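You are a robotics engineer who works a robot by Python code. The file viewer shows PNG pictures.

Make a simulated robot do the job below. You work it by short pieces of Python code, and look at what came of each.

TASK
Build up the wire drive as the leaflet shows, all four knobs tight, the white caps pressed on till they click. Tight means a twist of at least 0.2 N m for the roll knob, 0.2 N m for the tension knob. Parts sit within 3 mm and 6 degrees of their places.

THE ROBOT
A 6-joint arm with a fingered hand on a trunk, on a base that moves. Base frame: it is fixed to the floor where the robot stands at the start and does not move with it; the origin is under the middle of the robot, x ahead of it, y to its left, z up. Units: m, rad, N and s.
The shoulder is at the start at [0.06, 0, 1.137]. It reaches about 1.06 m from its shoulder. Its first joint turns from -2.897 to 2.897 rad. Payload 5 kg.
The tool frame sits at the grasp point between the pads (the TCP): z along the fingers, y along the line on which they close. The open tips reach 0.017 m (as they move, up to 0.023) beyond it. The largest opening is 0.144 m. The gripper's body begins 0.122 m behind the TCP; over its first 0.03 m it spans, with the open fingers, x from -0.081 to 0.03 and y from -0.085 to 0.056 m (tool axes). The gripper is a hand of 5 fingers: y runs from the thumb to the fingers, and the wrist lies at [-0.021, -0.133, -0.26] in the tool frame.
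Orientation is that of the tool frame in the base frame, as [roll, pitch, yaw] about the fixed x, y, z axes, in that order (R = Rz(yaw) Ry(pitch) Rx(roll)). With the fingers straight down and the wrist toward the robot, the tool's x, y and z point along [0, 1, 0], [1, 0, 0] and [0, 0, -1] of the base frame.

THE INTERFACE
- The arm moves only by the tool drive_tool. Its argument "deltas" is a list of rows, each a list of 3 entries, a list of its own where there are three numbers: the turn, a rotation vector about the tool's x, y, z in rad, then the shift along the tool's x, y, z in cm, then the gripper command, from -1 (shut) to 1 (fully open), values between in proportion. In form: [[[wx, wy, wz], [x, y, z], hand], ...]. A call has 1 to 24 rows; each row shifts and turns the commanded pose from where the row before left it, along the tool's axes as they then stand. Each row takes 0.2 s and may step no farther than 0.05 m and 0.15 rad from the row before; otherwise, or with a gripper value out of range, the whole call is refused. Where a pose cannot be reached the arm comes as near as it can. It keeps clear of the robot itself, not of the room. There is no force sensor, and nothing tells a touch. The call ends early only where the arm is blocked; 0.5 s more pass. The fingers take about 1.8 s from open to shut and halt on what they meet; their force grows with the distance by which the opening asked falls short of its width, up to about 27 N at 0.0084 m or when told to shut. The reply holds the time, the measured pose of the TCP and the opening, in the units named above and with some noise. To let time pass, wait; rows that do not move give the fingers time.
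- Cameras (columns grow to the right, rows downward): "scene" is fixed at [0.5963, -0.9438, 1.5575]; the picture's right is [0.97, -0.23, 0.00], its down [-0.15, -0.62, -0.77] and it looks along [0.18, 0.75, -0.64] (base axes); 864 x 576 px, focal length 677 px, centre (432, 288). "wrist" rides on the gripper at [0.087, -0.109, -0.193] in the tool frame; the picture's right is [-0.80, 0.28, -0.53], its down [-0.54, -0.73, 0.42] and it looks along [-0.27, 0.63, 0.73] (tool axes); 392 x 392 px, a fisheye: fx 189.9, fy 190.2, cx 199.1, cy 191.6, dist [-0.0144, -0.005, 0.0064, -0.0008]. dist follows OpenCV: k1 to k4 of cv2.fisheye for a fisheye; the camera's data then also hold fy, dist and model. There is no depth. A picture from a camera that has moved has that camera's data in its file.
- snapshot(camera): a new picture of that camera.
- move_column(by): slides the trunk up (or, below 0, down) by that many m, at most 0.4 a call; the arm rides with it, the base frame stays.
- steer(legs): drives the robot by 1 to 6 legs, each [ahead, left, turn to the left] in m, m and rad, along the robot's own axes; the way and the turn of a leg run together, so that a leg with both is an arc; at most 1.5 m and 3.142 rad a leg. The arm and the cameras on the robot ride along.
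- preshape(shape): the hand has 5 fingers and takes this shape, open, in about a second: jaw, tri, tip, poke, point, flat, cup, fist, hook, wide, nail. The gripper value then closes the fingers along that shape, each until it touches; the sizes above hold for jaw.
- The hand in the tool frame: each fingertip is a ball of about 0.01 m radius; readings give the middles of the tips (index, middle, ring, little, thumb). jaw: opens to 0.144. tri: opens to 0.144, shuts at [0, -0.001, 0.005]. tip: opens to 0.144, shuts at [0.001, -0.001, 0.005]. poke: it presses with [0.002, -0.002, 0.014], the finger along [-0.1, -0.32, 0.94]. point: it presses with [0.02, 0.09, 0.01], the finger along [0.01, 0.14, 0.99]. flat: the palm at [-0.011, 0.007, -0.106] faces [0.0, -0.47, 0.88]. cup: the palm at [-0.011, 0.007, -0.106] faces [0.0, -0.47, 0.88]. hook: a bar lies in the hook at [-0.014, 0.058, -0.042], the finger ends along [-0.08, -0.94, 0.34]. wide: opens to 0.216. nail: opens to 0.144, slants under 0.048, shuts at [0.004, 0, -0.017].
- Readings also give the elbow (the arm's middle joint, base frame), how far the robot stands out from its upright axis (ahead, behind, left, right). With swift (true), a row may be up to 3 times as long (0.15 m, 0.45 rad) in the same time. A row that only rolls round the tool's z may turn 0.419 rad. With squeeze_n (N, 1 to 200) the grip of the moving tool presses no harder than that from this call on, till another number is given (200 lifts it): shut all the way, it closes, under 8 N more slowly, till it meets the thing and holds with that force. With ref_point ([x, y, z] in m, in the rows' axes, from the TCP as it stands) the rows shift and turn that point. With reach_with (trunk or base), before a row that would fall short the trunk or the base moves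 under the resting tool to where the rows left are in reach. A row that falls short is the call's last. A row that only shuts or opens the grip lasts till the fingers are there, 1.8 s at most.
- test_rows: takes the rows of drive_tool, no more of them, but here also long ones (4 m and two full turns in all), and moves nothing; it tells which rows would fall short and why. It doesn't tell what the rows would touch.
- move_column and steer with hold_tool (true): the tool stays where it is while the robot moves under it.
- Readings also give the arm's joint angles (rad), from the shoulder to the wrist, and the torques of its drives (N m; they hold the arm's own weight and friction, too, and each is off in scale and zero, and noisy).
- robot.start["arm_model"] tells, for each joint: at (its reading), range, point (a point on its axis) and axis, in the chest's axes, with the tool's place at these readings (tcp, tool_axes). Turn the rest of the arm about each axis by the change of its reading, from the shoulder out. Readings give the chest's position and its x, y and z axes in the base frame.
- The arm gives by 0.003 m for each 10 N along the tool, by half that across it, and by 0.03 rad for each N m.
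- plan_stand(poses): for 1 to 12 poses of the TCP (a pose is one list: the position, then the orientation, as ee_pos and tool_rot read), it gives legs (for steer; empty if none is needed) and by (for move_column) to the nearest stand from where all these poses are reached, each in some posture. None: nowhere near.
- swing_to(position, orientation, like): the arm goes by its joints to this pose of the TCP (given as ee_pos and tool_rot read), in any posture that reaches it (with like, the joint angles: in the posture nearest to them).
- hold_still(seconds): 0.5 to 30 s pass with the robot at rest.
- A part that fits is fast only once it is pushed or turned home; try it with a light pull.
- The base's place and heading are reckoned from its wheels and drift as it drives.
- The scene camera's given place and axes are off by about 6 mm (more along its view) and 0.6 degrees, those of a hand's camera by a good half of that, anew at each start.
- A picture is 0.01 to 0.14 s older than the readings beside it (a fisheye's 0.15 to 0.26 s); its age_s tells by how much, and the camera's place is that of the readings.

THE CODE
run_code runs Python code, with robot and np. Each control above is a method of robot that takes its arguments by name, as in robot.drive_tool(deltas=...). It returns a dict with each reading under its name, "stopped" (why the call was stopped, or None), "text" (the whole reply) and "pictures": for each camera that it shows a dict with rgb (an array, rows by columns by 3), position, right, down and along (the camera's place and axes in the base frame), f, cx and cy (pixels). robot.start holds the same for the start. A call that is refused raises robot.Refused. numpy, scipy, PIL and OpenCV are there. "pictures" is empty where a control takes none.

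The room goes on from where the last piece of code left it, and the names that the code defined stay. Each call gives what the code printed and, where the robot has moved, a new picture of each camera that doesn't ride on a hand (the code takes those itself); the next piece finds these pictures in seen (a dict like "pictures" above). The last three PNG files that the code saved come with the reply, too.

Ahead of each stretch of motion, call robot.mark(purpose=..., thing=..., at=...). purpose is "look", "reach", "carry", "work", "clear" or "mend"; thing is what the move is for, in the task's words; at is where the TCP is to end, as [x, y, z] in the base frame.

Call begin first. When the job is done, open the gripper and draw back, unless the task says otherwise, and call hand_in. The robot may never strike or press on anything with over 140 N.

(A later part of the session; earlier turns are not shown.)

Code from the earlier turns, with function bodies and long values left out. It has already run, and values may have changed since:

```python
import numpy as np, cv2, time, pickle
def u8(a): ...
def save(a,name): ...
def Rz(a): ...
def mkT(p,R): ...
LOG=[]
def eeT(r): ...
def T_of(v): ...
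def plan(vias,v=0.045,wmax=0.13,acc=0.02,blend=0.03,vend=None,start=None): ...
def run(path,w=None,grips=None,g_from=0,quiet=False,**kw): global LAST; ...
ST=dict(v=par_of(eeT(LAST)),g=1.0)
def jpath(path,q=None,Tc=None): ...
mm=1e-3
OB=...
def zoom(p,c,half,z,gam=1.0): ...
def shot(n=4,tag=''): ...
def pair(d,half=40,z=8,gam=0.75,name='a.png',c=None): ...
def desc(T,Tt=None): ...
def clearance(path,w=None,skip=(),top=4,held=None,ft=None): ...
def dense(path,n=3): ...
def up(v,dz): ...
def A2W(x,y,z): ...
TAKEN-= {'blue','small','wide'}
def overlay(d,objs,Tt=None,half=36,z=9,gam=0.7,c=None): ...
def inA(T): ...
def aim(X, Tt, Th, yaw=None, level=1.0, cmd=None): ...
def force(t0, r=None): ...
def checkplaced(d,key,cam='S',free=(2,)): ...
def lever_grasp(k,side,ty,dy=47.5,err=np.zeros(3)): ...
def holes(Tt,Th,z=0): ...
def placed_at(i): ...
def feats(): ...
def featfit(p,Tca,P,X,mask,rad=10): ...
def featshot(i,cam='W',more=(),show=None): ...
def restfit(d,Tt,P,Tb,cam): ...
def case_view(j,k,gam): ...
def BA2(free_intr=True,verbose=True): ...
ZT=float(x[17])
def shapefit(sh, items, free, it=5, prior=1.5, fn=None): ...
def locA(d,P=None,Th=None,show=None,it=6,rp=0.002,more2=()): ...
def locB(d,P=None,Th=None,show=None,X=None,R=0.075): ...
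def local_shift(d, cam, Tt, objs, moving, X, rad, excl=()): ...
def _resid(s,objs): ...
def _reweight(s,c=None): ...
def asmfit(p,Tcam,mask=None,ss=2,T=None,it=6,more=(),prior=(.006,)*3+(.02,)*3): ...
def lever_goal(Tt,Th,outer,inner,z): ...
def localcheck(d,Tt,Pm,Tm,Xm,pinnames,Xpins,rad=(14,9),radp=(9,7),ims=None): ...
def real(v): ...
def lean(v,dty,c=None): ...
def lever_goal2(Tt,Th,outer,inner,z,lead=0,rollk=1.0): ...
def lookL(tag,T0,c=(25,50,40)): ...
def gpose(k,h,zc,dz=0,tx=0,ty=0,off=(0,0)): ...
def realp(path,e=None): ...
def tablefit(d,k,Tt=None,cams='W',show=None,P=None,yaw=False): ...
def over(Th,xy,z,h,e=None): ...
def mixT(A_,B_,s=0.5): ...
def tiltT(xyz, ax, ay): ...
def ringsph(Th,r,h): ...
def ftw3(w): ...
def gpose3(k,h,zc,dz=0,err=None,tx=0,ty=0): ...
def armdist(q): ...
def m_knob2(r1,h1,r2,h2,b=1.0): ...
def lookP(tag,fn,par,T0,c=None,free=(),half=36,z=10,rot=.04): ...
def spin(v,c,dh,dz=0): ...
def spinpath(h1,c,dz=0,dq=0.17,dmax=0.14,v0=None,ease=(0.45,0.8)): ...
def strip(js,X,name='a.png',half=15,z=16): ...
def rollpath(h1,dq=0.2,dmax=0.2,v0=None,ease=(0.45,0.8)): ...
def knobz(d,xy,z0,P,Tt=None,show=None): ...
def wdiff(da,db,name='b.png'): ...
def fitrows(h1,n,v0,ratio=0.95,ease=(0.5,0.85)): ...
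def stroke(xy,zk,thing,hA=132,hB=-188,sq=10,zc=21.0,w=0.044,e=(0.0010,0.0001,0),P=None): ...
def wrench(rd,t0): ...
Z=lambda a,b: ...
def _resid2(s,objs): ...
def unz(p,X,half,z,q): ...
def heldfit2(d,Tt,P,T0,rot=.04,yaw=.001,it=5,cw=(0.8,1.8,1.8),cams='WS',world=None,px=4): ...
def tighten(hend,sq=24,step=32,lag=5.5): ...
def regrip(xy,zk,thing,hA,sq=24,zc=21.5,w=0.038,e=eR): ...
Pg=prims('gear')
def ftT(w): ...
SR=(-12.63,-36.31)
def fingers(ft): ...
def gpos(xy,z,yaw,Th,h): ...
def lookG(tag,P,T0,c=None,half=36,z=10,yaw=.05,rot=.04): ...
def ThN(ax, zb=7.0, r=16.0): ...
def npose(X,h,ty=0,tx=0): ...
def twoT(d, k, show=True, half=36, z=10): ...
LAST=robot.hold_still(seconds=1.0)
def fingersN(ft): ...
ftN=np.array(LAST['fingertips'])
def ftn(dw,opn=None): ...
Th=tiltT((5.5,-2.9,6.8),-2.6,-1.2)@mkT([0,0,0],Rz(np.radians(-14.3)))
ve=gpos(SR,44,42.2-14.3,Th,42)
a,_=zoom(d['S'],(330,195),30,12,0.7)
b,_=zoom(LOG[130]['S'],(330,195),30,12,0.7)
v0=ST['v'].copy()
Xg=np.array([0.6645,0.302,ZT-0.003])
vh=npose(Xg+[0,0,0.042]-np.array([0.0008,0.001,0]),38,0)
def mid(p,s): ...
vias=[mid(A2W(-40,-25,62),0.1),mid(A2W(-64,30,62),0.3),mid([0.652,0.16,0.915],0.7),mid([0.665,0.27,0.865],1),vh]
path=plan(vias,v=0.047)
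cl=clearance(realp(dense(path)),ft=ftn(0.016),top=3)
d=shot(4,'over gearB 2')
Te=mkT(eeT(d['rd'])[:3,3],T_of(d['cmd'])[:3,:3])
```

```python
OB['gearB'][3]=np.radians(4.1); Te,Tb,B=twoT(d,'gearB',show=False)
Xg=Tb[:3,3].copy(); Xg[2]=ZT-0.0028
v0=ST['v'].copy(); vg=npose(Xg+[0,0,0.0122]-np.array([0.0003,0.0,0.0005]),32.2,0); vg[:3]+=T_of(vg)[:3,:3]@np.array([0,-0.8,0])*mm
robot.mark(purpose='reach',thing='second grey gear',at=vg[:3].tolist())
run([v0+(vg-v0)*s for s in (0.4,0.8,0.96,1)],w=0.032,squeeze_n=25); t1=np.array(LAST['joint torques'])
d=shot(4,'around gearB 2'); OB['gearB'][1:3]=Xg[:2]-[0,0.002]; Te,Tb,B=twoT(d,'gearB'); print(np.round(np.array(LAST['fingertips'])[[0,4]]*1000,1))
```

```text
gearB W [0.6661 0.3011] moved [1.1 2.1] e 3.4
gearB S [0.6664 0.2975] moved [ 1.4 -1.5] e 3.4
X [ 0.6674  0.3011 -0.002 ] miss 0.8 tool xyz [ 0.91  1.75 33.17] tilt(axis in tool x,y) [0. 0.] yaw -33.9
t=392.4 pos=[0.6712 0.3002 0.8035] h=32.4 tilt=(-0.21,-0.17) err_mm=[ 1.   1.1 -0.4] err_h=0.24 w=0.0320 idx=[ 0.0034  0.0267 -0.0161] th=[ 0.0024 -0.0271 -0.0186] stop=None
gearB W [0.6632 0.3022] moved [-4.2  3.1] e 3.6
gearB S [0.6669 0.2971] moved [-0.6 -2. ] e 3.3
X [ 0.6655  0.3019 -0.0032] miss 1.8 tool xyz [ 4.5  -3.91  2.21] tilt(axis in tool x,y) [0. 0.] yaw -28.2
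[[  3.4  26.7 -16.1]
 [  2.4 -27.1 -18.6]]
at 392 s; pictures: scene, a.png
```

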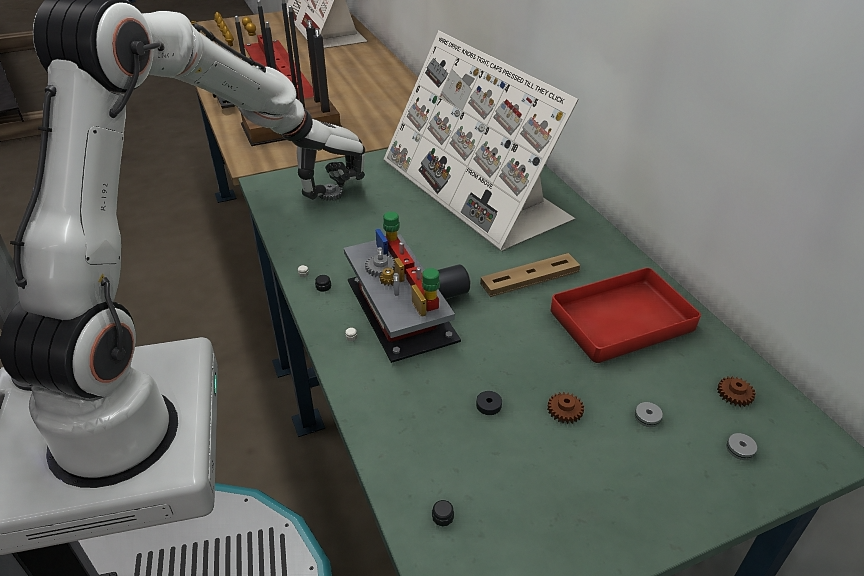

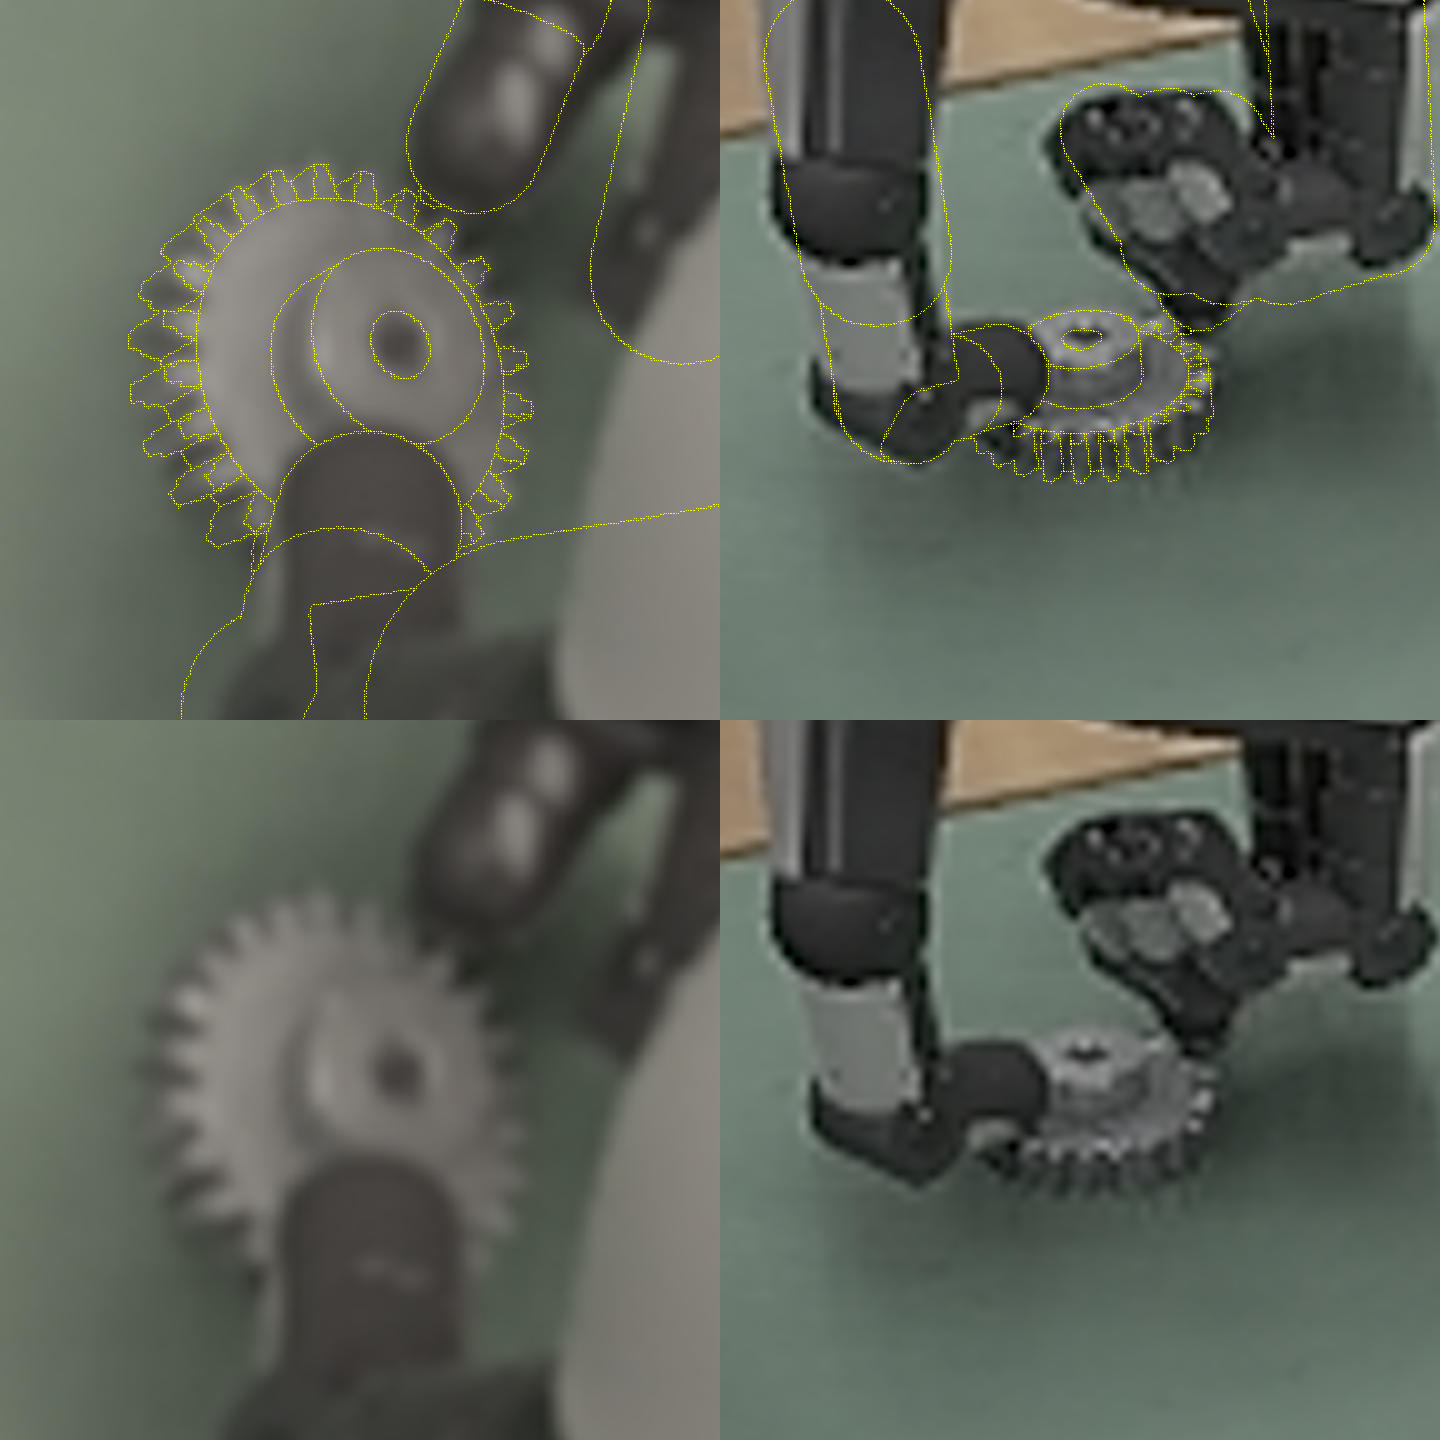

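```python
vg=ST['v'].copy(); vg[:3]+=T_of(vg)[:3,:3]@np.array([1.1,-2.0,0.2])*mm
run([vg],w=0.030,squeeze_n=25,quiet=True)
run([vg],w=0,squeeze_n=25); print(np.round(np.array(LAST['fingertips'])[[0,4]]*1000,1))
for i in range(2):
    LAST=robot.hold_still(seconds=0.8); print(LAST['width'],force(t1),np.round(np.array(LAST['fingertips'])[[0,4]]*1000,1).ravel(),(LAST['ee_pos'][2]-ZT)*1000)
d=shot(4,'gearB gripped 2'); Te,Tb,B=twoT(d,'gearB',half=30,z=12); dgB=d
```

```text
t=394.0 pos=[0.6692 0.3008 0.8021] h=32.4 tilt=(-0.21,-0.17) err_mm=[ 1.3  1.8 -1.6] err_h=0.24 w=0.0218 idx=[ 0.0042  0.0193 -0.0165] th=[ 0.0027 -0.0218 -0.0188] stop=None
[[  4.2  19.3 -16.5]
 [  2.7 -21.8 -18.8]]
0.0183 [-0.4 -0.3  1.7] [  4.3  18.  -16.5   3.5 -21.6 -18.9] -0.3324508218831568
0.0167 [-0.1 -1.3  3.2] [  4.6  17.5 -15.4   2.6 -19.3 -18. ] 0.16754917811678816
gearB W [0.6665 0.3028] moved [-1.   3.7] e 3.4
gearB S [0.6666 0.2986] moved [-0.8 -0.5] e 3.3
X [ 0.668   0.3026 -0.0022] miss 1.3 tool xyz [ 2.7  -0.49  2.33] tilt(axis in tool x,y) [0. 0.] yaw -27.0
at 396 s; pictures: scene, a.png
```

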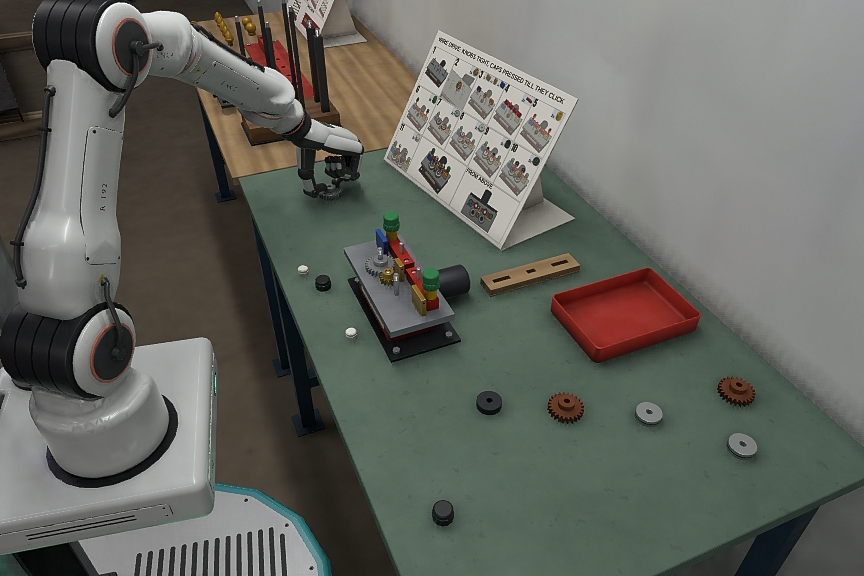

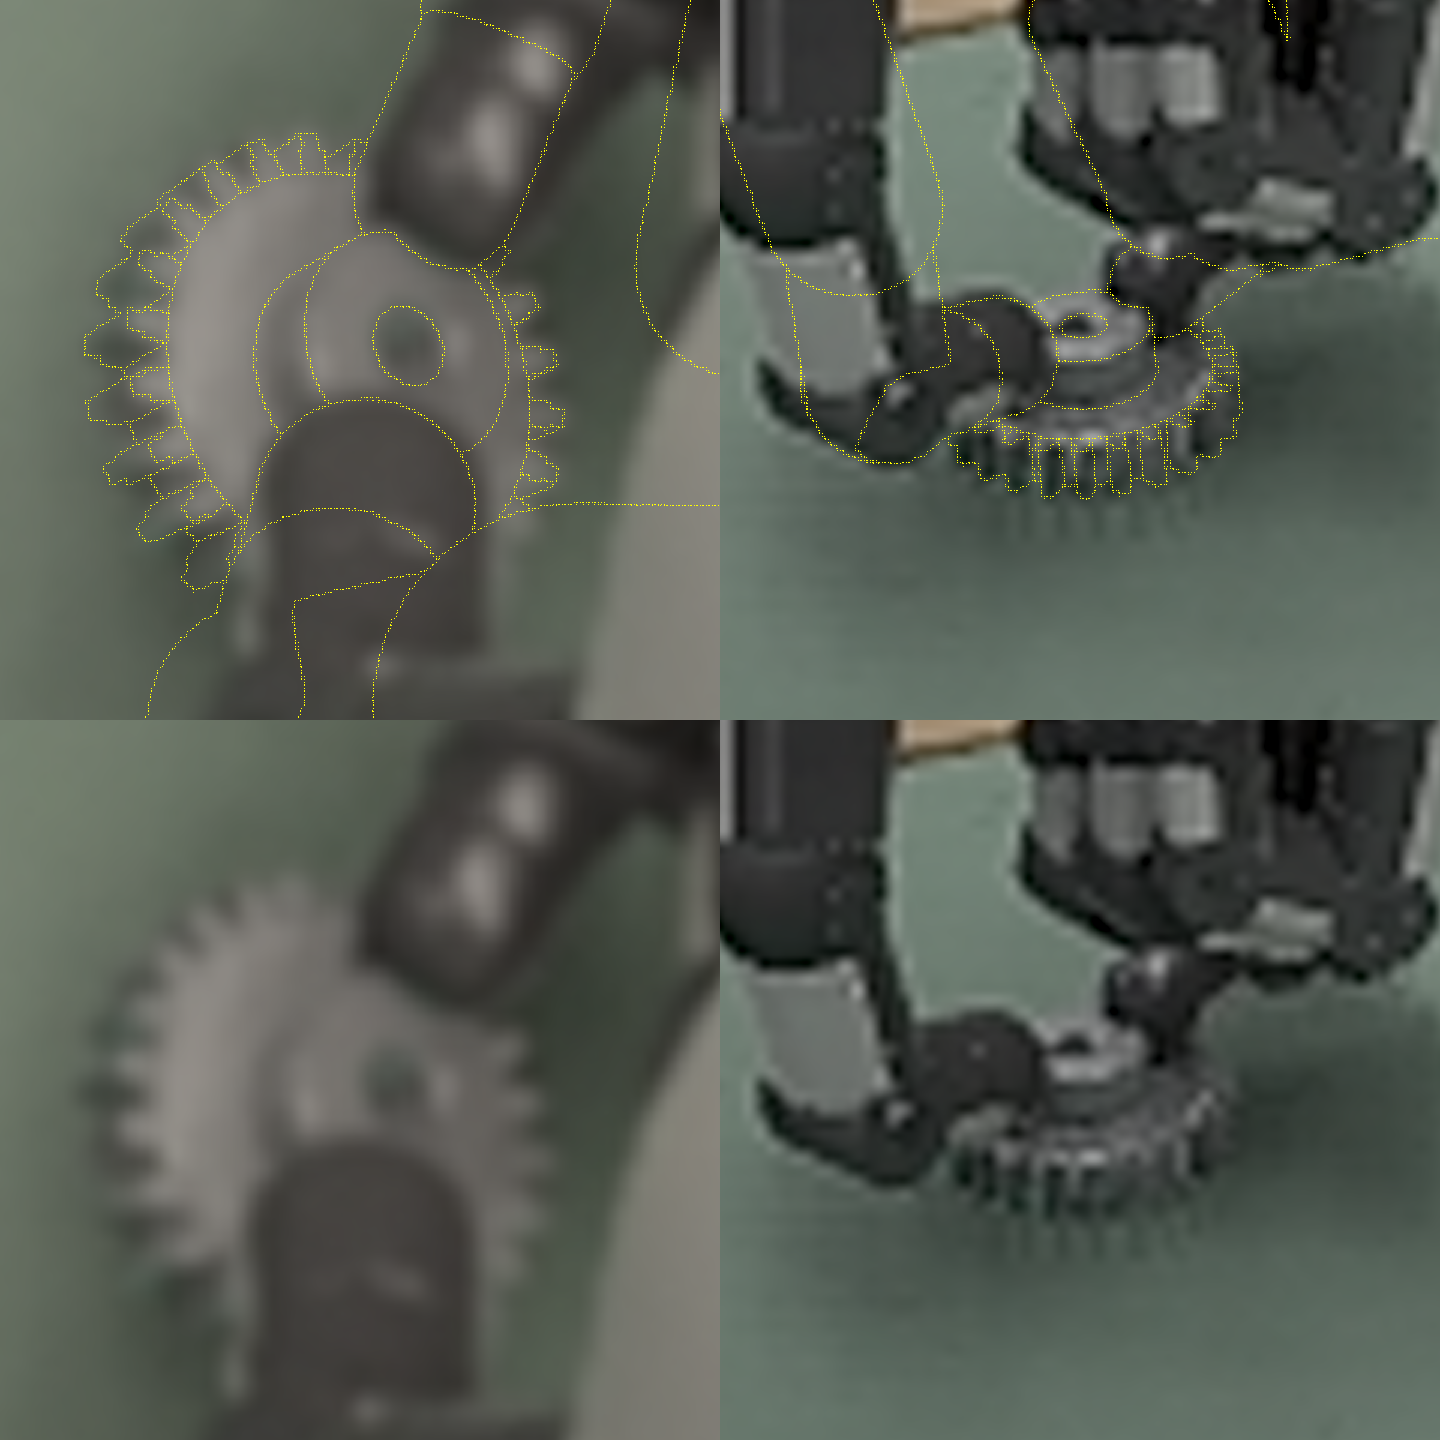

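```python
LAST=robot.hold_still(seconds=1.0); print(LAST['width'],force(t1),np.round(np.array(LAST['fingertips'])[[0,4]]*1000,1).ravel(),(LAST['ee_pos'][2]-ZT)*1000)
robot.mark(purpose='carry',thing='second grey gear',at=A2W(SR[0],SR[1],46).tolist())
run([up(ST['v'],0.002),up(ST['v'],0.005),up(ST['v'],0.008)],w=0,squeeze_n=25); print(np.round(np.array(LAST['fingertips'])[[0,4]]*1000,1).ravel())
def heldT(d,P,starts,e=None,show=True,half=30,z=12,yaw=.1):
    Tq=T_of(d['cmd']); Tq[:3,3]=(Tq[:3,3]+np.array([0.001,0.0008,-0.0003])+eeT(d['rd'])[:3,3])/2; best=[]
    for T0 in starts:
        T1,dz_,e,vs=heldfit2(d,Tq,P,T0,rot=.12,yaw=yaw,world=[],px=6); print(desc(T1),round(dz_,2),round(e,2)); best.append((e,T1))
    Th1=min(best,key=lambda a:a[0])[1]; c=(Tq@Th1)[:3,3]+[0,0,0.01]
    if show:
        ov=overlay(d,[(P,Tq@Th1)],Tq,half=half,z=z,c=c); a,b,_,_=pair(d,half=half,z=z,c=c,name=None); save(np.vstack([np.hstack(ov),np.hstack([a,b])]),'a.png')
    return Th1
d=shot(4,'gearB lifted 2'); Th=heldT(d,Pg,[B,ThN(8,6)@mkT([0,0,0],Rz(np.radians(-27)))])
```

```text
0.0162 [-0.5 -1.1  3.3] [  4.6  17.5 -15.4   2.6 -19.3 -18. ] 0.36754917811676613
t=397.8 pos=[0.6707 0.2999 0.8119] h=32.4 tilt=(-0.09,-0.17) err_mm=[2.8 0.9 0.2] err_h=0.24 w=0.0157 idx=[ 0.0048  0.0185 -0.016 ] th=[ 0.0037 -0.0202 -0.0171] stop=None
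[  4.8  18.5 -16.    3.7 -20.2 -17.1]
tool xyz [2.62 0.75 4.81] tilt(axis in tool x,y) [ 2.8 -7. ] yaw -28.8 0.74 3.48
tool xyz [ 3.15 -0.95  4.5 ] tilt(axis in tool x,y) [ 2.3 -4.2] yaw -22.3 1.67 3.81
at 398 s; pictures: scene, a.png
```

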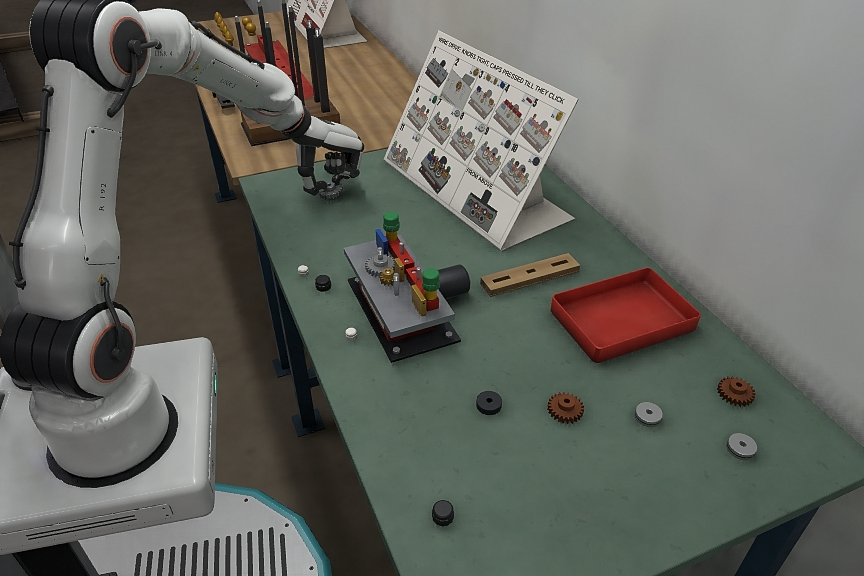

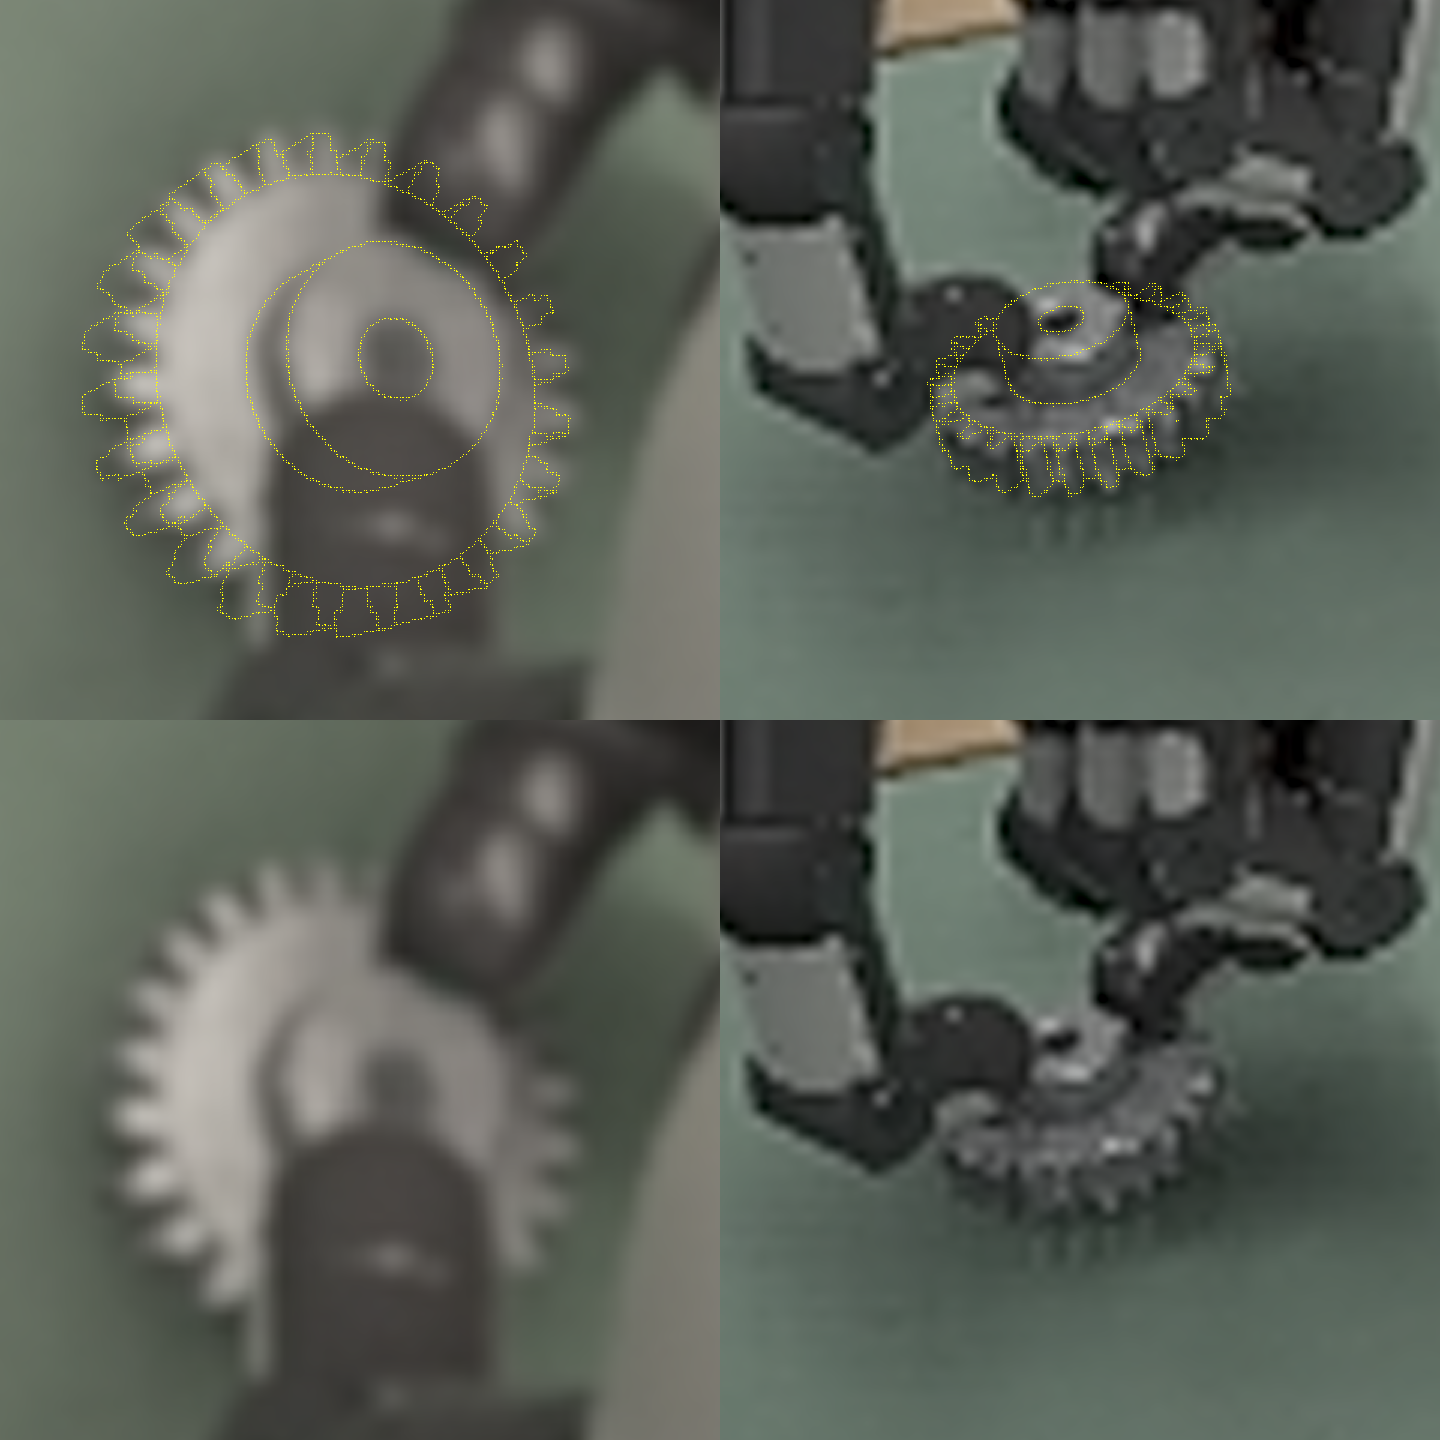

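```python
run([up(ST['v'],0.0025),up(ST['v'],0.005)],w=0,squeeze_n=25); dA=shot(4,'gearB lifted 3')
LAST=robot.hold_still(seconds=1.2); print(LAST['width'],np.round(np.array(LAST['fingertips'])[[0,4]]*1000,1).ravel())
d=shot(4,'gearB held'); 
ThA=heldT(dA,Pg,[Th],show=False); ThB=heldT(d,Pg,[Th],show=False)
c=(T_of(d['cmd'])@ThB)[:3,3]+[0,0,0.01]
a,b,_,_=pair(dA,half=30,z=12,c=c,name=None); a2,b2,_,_=pair(d,half=30,z=12,c=c,name=None); save(np.vstack([np.hstack([a,b]),np.hstack([a2,b2])]),'a.png')
```

```text
t=398.6 pos=[0.6692 0.299  0.8161] h=32.4 tilt=(-0.09,-0.17) err_mm=[ 1.3  0.  -0.6] err_h=0.24 w=0.0156 idx=[ 0.0035  0.017  -0.0156] th=[ 0.0037 -0.0202 -0.0171] stop=None
0.0144 [  3.5  17.  -15.6   3.  -19.9 -17.2]
tool xyz [1.74 1.08 4.95] tilt(axis in tool x,y) [ 5.5 -7.5] yaw -28.9 0.69 3.52
tool xyz [1.96 1.41 5.11] tilt(axis in tool x,y) [ 4.5 -8.8] yaw -28.0 0.41 3.59
at 400 s; pictures: scene, a.png
```

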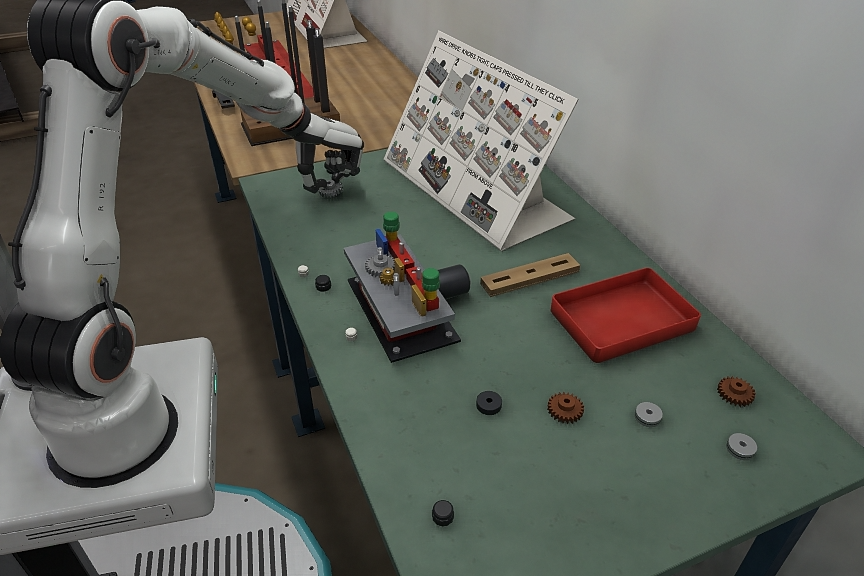

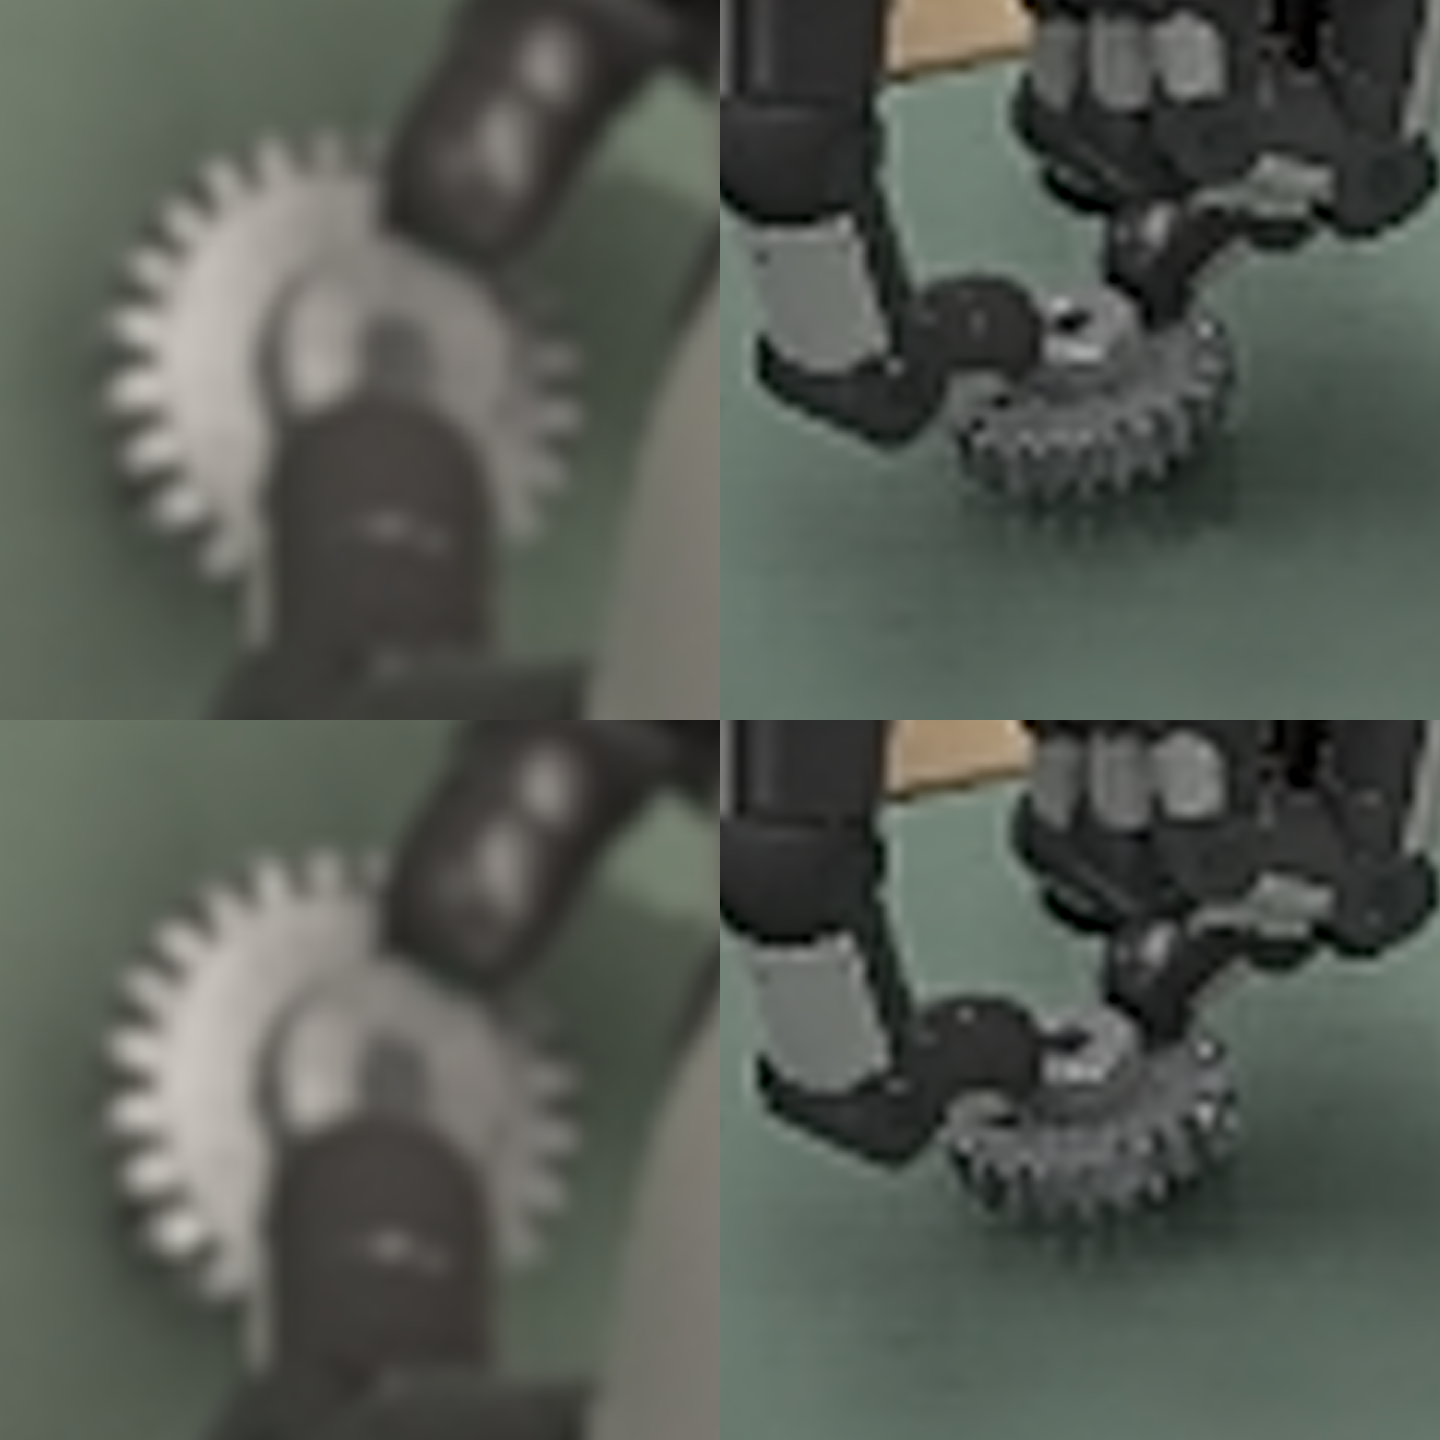

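```python
Th=mixT(ThA,ThB); Th[2,3]-=0.001; ftN=np.array(LAST['fingertips']); TAKEN.add('gearB')
for yw in (12.9,-2.1,27.9):
    for z in (26,22,18,14):
        v=gpos(SR,z,yw,Th,yw+28); print(yw,np.round(np.degrees(v[3:]),1),z,[(a,b,c) for a,b,c,_ in clearance([v],ft=ftn(0),top=2,skip=('_sR','_tsR'))],[(a,b,c) for a,b,c,_ in clearance([v],ft=ftn(0.010),top=2,skip=('_sR','_tsR'))])
```

```text
12.9 [41.   8.2  5. ] 26 [('gknobRk3', 4.6, 'F_c'), ('gknobRk2', 5.1, 'F_c')] [('gknobRk3', 1.6, 'F_c'), ('gknobRk2', 2.0, 'F_c')]
12.9 [41.   8.2  5. ] 22 [('gknobRk3', 1.4, 'F_c'), ('gknobRk2', 1.7, 'F_c')] [('gknobRk3', -1.6, 'F_c'), ('gknobRk2', -1.3, 'F_c')]
12.9 [41.   8.2  5. ] 18 [('gknobRk3', -1.8, 'F_c'), ('gknobRk2', -1.5, 'F_c')] [('gknobRk3', -4.3, 'F_c'), ('gknobRk2', -4.1, 'F_c')]
12.9 [41.   8.2  5. ] 14 [('gknobRk3', -4.5, 'F_c'), ('gknobRk2', -4.3, 'F_c')] [('gknobRk2', -6.3, 'F_c'), ('gknobRk3', -6.2, 'F_c')]
-2.1 [26.   8.2  5. ] 26 [('gknobRk3', -1.8, 'F_c'), ('gknobRk2', -1.2, 'F_c')] [('gknobRk3', -4.6, 'F_c'), ('gknobRk2', -4.2, 'F_c')]
-2.1 [26.   8.2  5. ] 22 [('gknobRk3', -5.1, 'F_c'), ('gknobRk2', -4.8, 'F_c')] [('gknobRk3', -7.9, 'F_c'), ('gknobRk2', -7.4, 'F_c')]
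-2.1 [26.   8.2  5. ] 18 [('gknobRk3', -8.4, 'F_c'), ('gknobRk2', -7.9, 'F_c')] [('gknobRk2', -10.0, 'F_c'), ('gknobRk3', -9.6, 'F_c')]
-2.1 [26.   8.2  5. ] 14 [('gknobRk2', -10.5, 'F_c'), ('gknobRk3', -9.9, 'F_c')] [('gknobRk2', -10.3, 'F_c'), ('gknobRk3', -8.8, 'F_c')]
27.9 [56.   8.2  5. ] 26 [('smallg', 4.5, 'F_i0'), ('gknobRk3', 10.0, 'F_c')] [('smallg', 3.4, 'F_i0'), ('gknobRk3', 7.0, 'F_c')]
27.9 [56.   8.2  5. ] 22 [('smallg', 0.6, 'F_i0'), ('gknobRk3', 7.1, 'F_c')] [('smallg', -0.6, 'F_i0'), ('gknobRk2', 4.5, 'F_c')]
27.9 [56.   8.2  5. ] 18 [('smallg', -3.4, 'F_i0'), ('gknobRk2', 4.6, 'F_c')] [('smallg', -4.6, 'F_i0'), ('gknobRk3', 2.3, 'F_c')]
27.9 [56.   8.2  5. ] 14 [('smallg', -7.2, 'F_i0'), ('gknobRk3', 2.6, 'F_c')] [('smallg', -8.0, 'F_i0'), ('gknobRk3', -0.6, 'F_c')]
at 400 s; pictures: none, as the robot has not moved
```

```python
v0=ST['v'].copy()
ve=gpos(SR,44,12.9,Th,41); ve[:3]-=np.array([0.0004,-0.0005,-0.0005])
def mid(p,s): 
    o=v0+(ve-v0)*s; o[:3]=p; return o
vias=[mid(v0[:3]+[-0.004,-0.035,0.025],0.4),mid([0.65,0.13,0.90],0.8),mid(A2W(-64,20,60),1),mid(A2W(-30,-33,56),1),ve]
path=plan(vias,v=0.034,acc=0.009)
print(len(path),jpath(path)[:,7].min()); cl=clearance(realp(dense(path))[3:],ft=ftN,held=ringsph(Th,25.7,9.5),top=5); print(cl)
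if min(c[1] for c in cl)>3:
    robot.mark(purpose='carry',thing='second grey gear',at=ve[:3].tolist())
    run(path,w=0,squeeze_n=25); print(np.round(np.array(LAST['fingertips'])[[0,4]]*1000,1))
    d,Tt,Th1=lookG('gearB over shaft 2',Pg,Th,rot=.06,yaw=.08)
```

```text
18 1.0
[('table', 8.1, 'held', 0), ('_levRlpin', 10.4, 'held', 51), ('_tsR', 11.3, 'held', 45), ('gknobLk2', 11.6, 'F_i2', 36), ('gknobLk3', 11.6, 'F_i2', 36)]
t=403.9 pos=[ 0.7293 -0.1363  0.9196] h=41.3 tilt=(8.46,4.93) err_mm=[ 2.6  0.2 -1.5] err_h=0.26 w=0.0144 idx=[ 0.0035  0.017  -0.0156] th=[ 0.003  -0.0199 -0.0172] stop=None
[[  3.5  17.  -15.6]
 [  3.  -19.9 -17.2]]
vs cmd (mm,mrad): vis [ 0.6 -0.8 -0.9  4.4  1.  -2.3] ee [ 2.6  0.2 -1.5  4.5  4.2 -2. ] cam [ 0.4 -0.9 -0.9  2.8  1.5 -4.2]
inner shift [-0.06  0.08] tool moves by [0.08 0.05 0.03] n 1422
tool xyz [2.07 0.57 4.18] tilt(axis in tool x,y) [ 5.8 -7.8] yaw -27.3 dz 0.44 e 4.04
asm xyz [-13.07 -36.81  43.61] tilt [-0.17  0.97] yaw 4.24
at 404 s; pictures: scene, b.png
```

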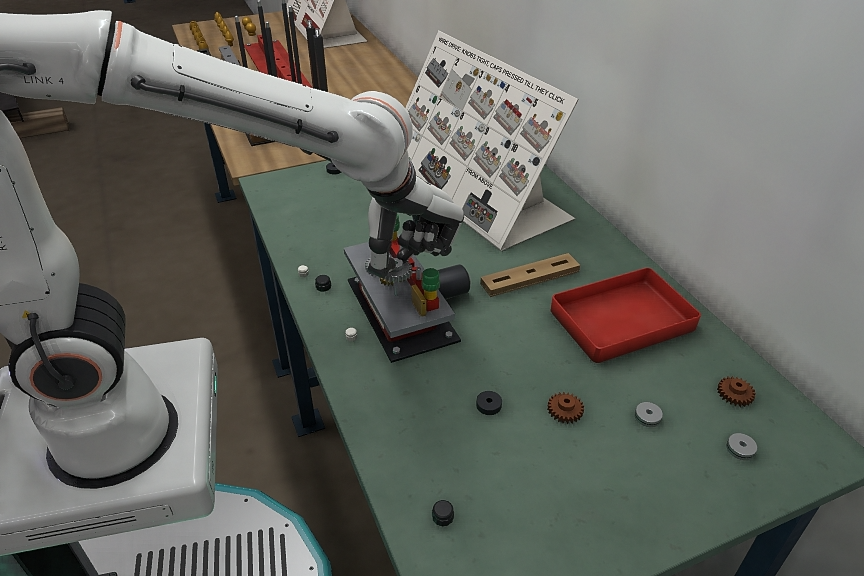

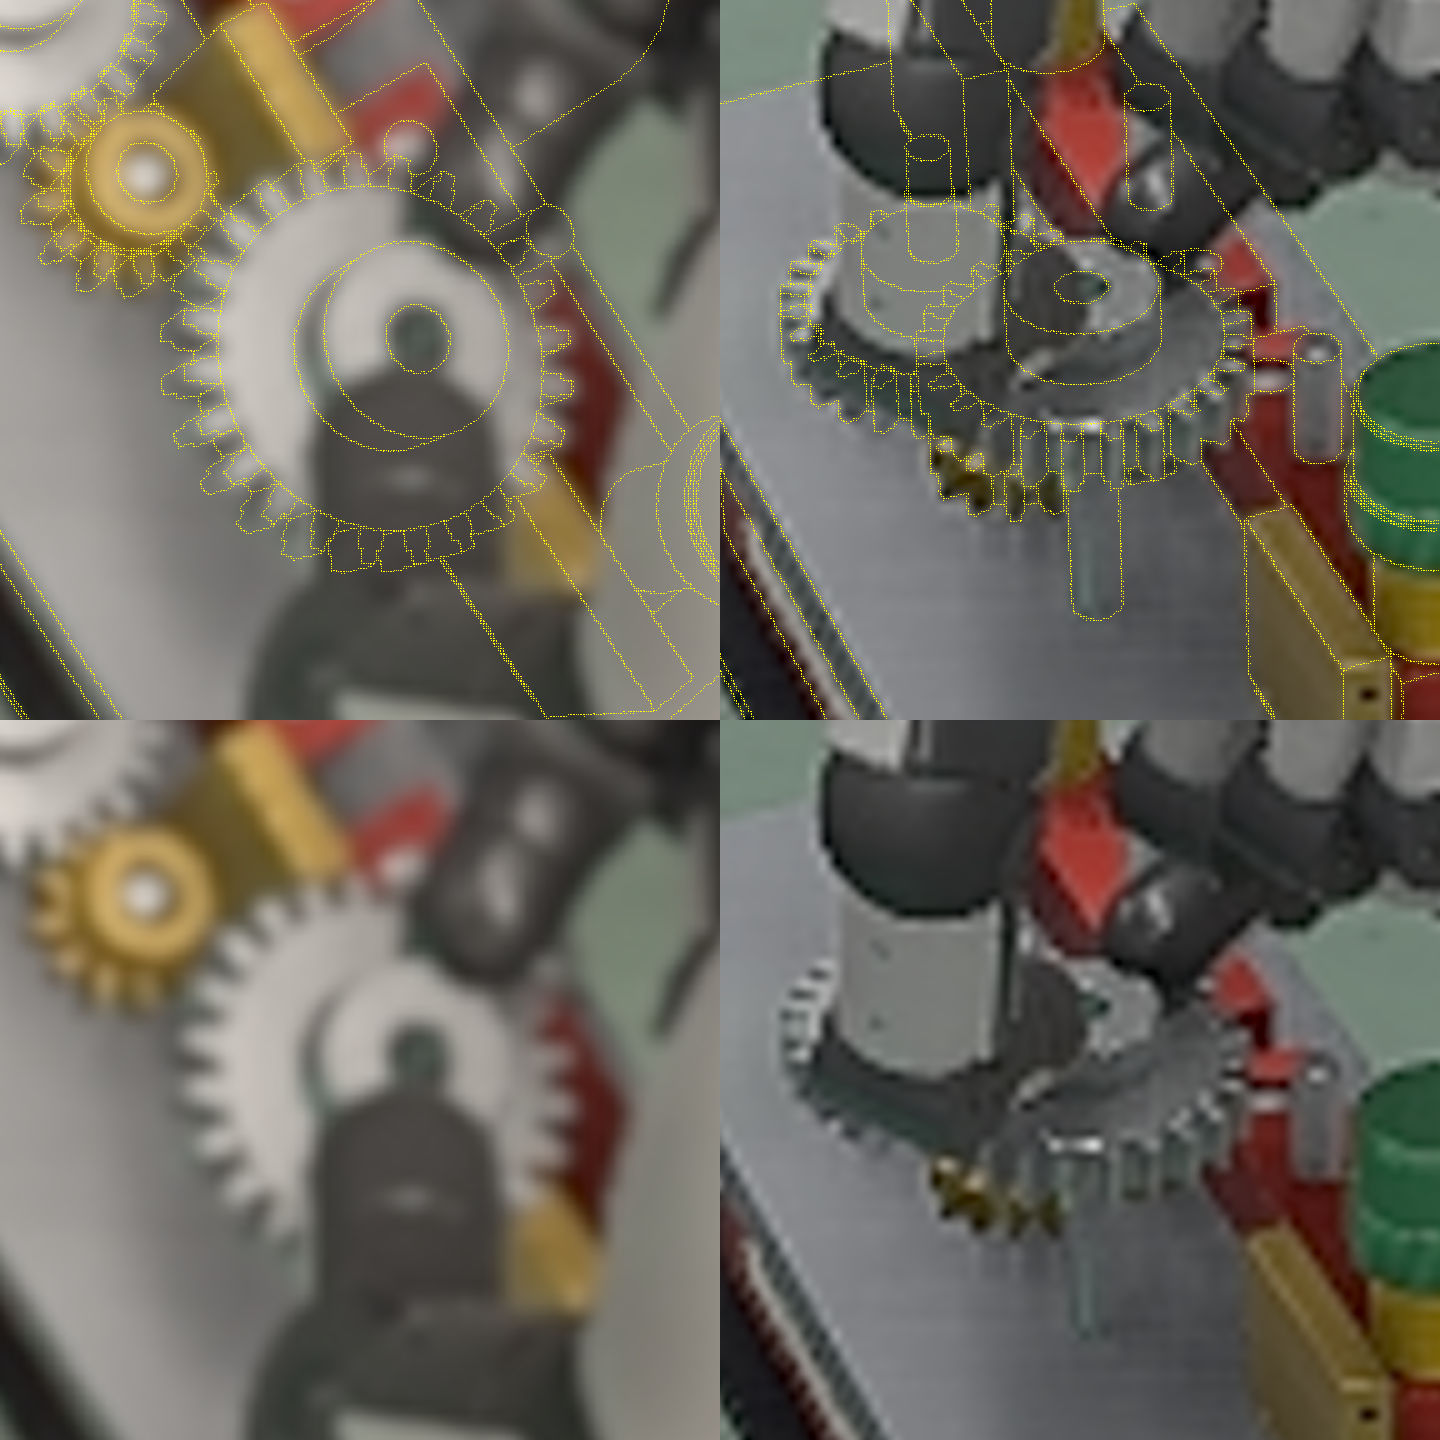

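```python
for dd in (d,LOG[134]): print('pinion dyaw W %.1f'%np.degrees(checkplaced(dd,'pin','W',free=(0,1,5))[0][2]/1000),'gearL dyaw W %.1f'%np.degrees(checkplaced(dd,'gearL','W',free=(0,1,5))[0][2]/1000))
print('pinion dyaw S %.1f'%np.degrees(checkplaced(LOG[135],'pin','S',free=(5,))[0][0]/1000),'gearL S %.1f'%np.degrees(checkplaced(LOG[135],'gearL','S',free=(5,))[0][0]/1000))
Th=mixT(Th,Th1,0.8); print(inA(Tt@Th))
v1=aim(A2W(SR[0],SR[1],41.3),Tt,Th,yaw=10.06+3.0,level=0.7)
print(np.round((v1-ST['v'])[:3]*1000,2),np.round(np.degrees((v1-ST['v'])[3:]),2))
run([v1],w=0,squeeze_n=25); t1=np.array(LAST['joint torques'])
d,Tt,Th1=lookG('gearB at shaft',Pg,Th)
```

```text
pinion dyaw W 1.4 gearL dyaw W 0.0
pinion dyaw W 0.3 gearL dyaw W -0.2
pinion dyaw S 0.6 gearL S -0.0
asm xyz [-12.93 -36.78  43.62] tilt [-0.14  0.81] yaw 4.02
[ 0.21  0.46 -2.33] [-0.99 -0.21  0.53]
t=404.3 pos=[ 0.7282 -0.1355  0.9175] h=40.2 tilt=(8.23,5.61) err_mm=[ 1.3  0.6 -1.3] err_h=0.22 w=0.0144 idx=[ 0.0035  0.017  -0.0156] th=[ 0.003  -0.0199 -0.0172] stop=None
vs cmd (mm,mrad): vis [-0.  -1.3 -0.2 13.3  0.7 -5.9] ee [ 1.3  0.6 -1.3  3.8  3.8  0.7] cam [1.2 0.3 0.4 5.2 4.1 1.2]
inner shift [-0.15  0.1 ] tool moves by [0.16 0.04 0.07] n 1406
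tool xyz [2.04 0.84 4.48] tilt(axis in tool x,y) [ 5.4 -7.8] yaw -27.0 dz 0.34 e 4.00
asm xyz [-13.22 -36.6   41.71] tilt [0.06 0.26] yaw 3.99
at 404 s; pictures: scene, b.png
```

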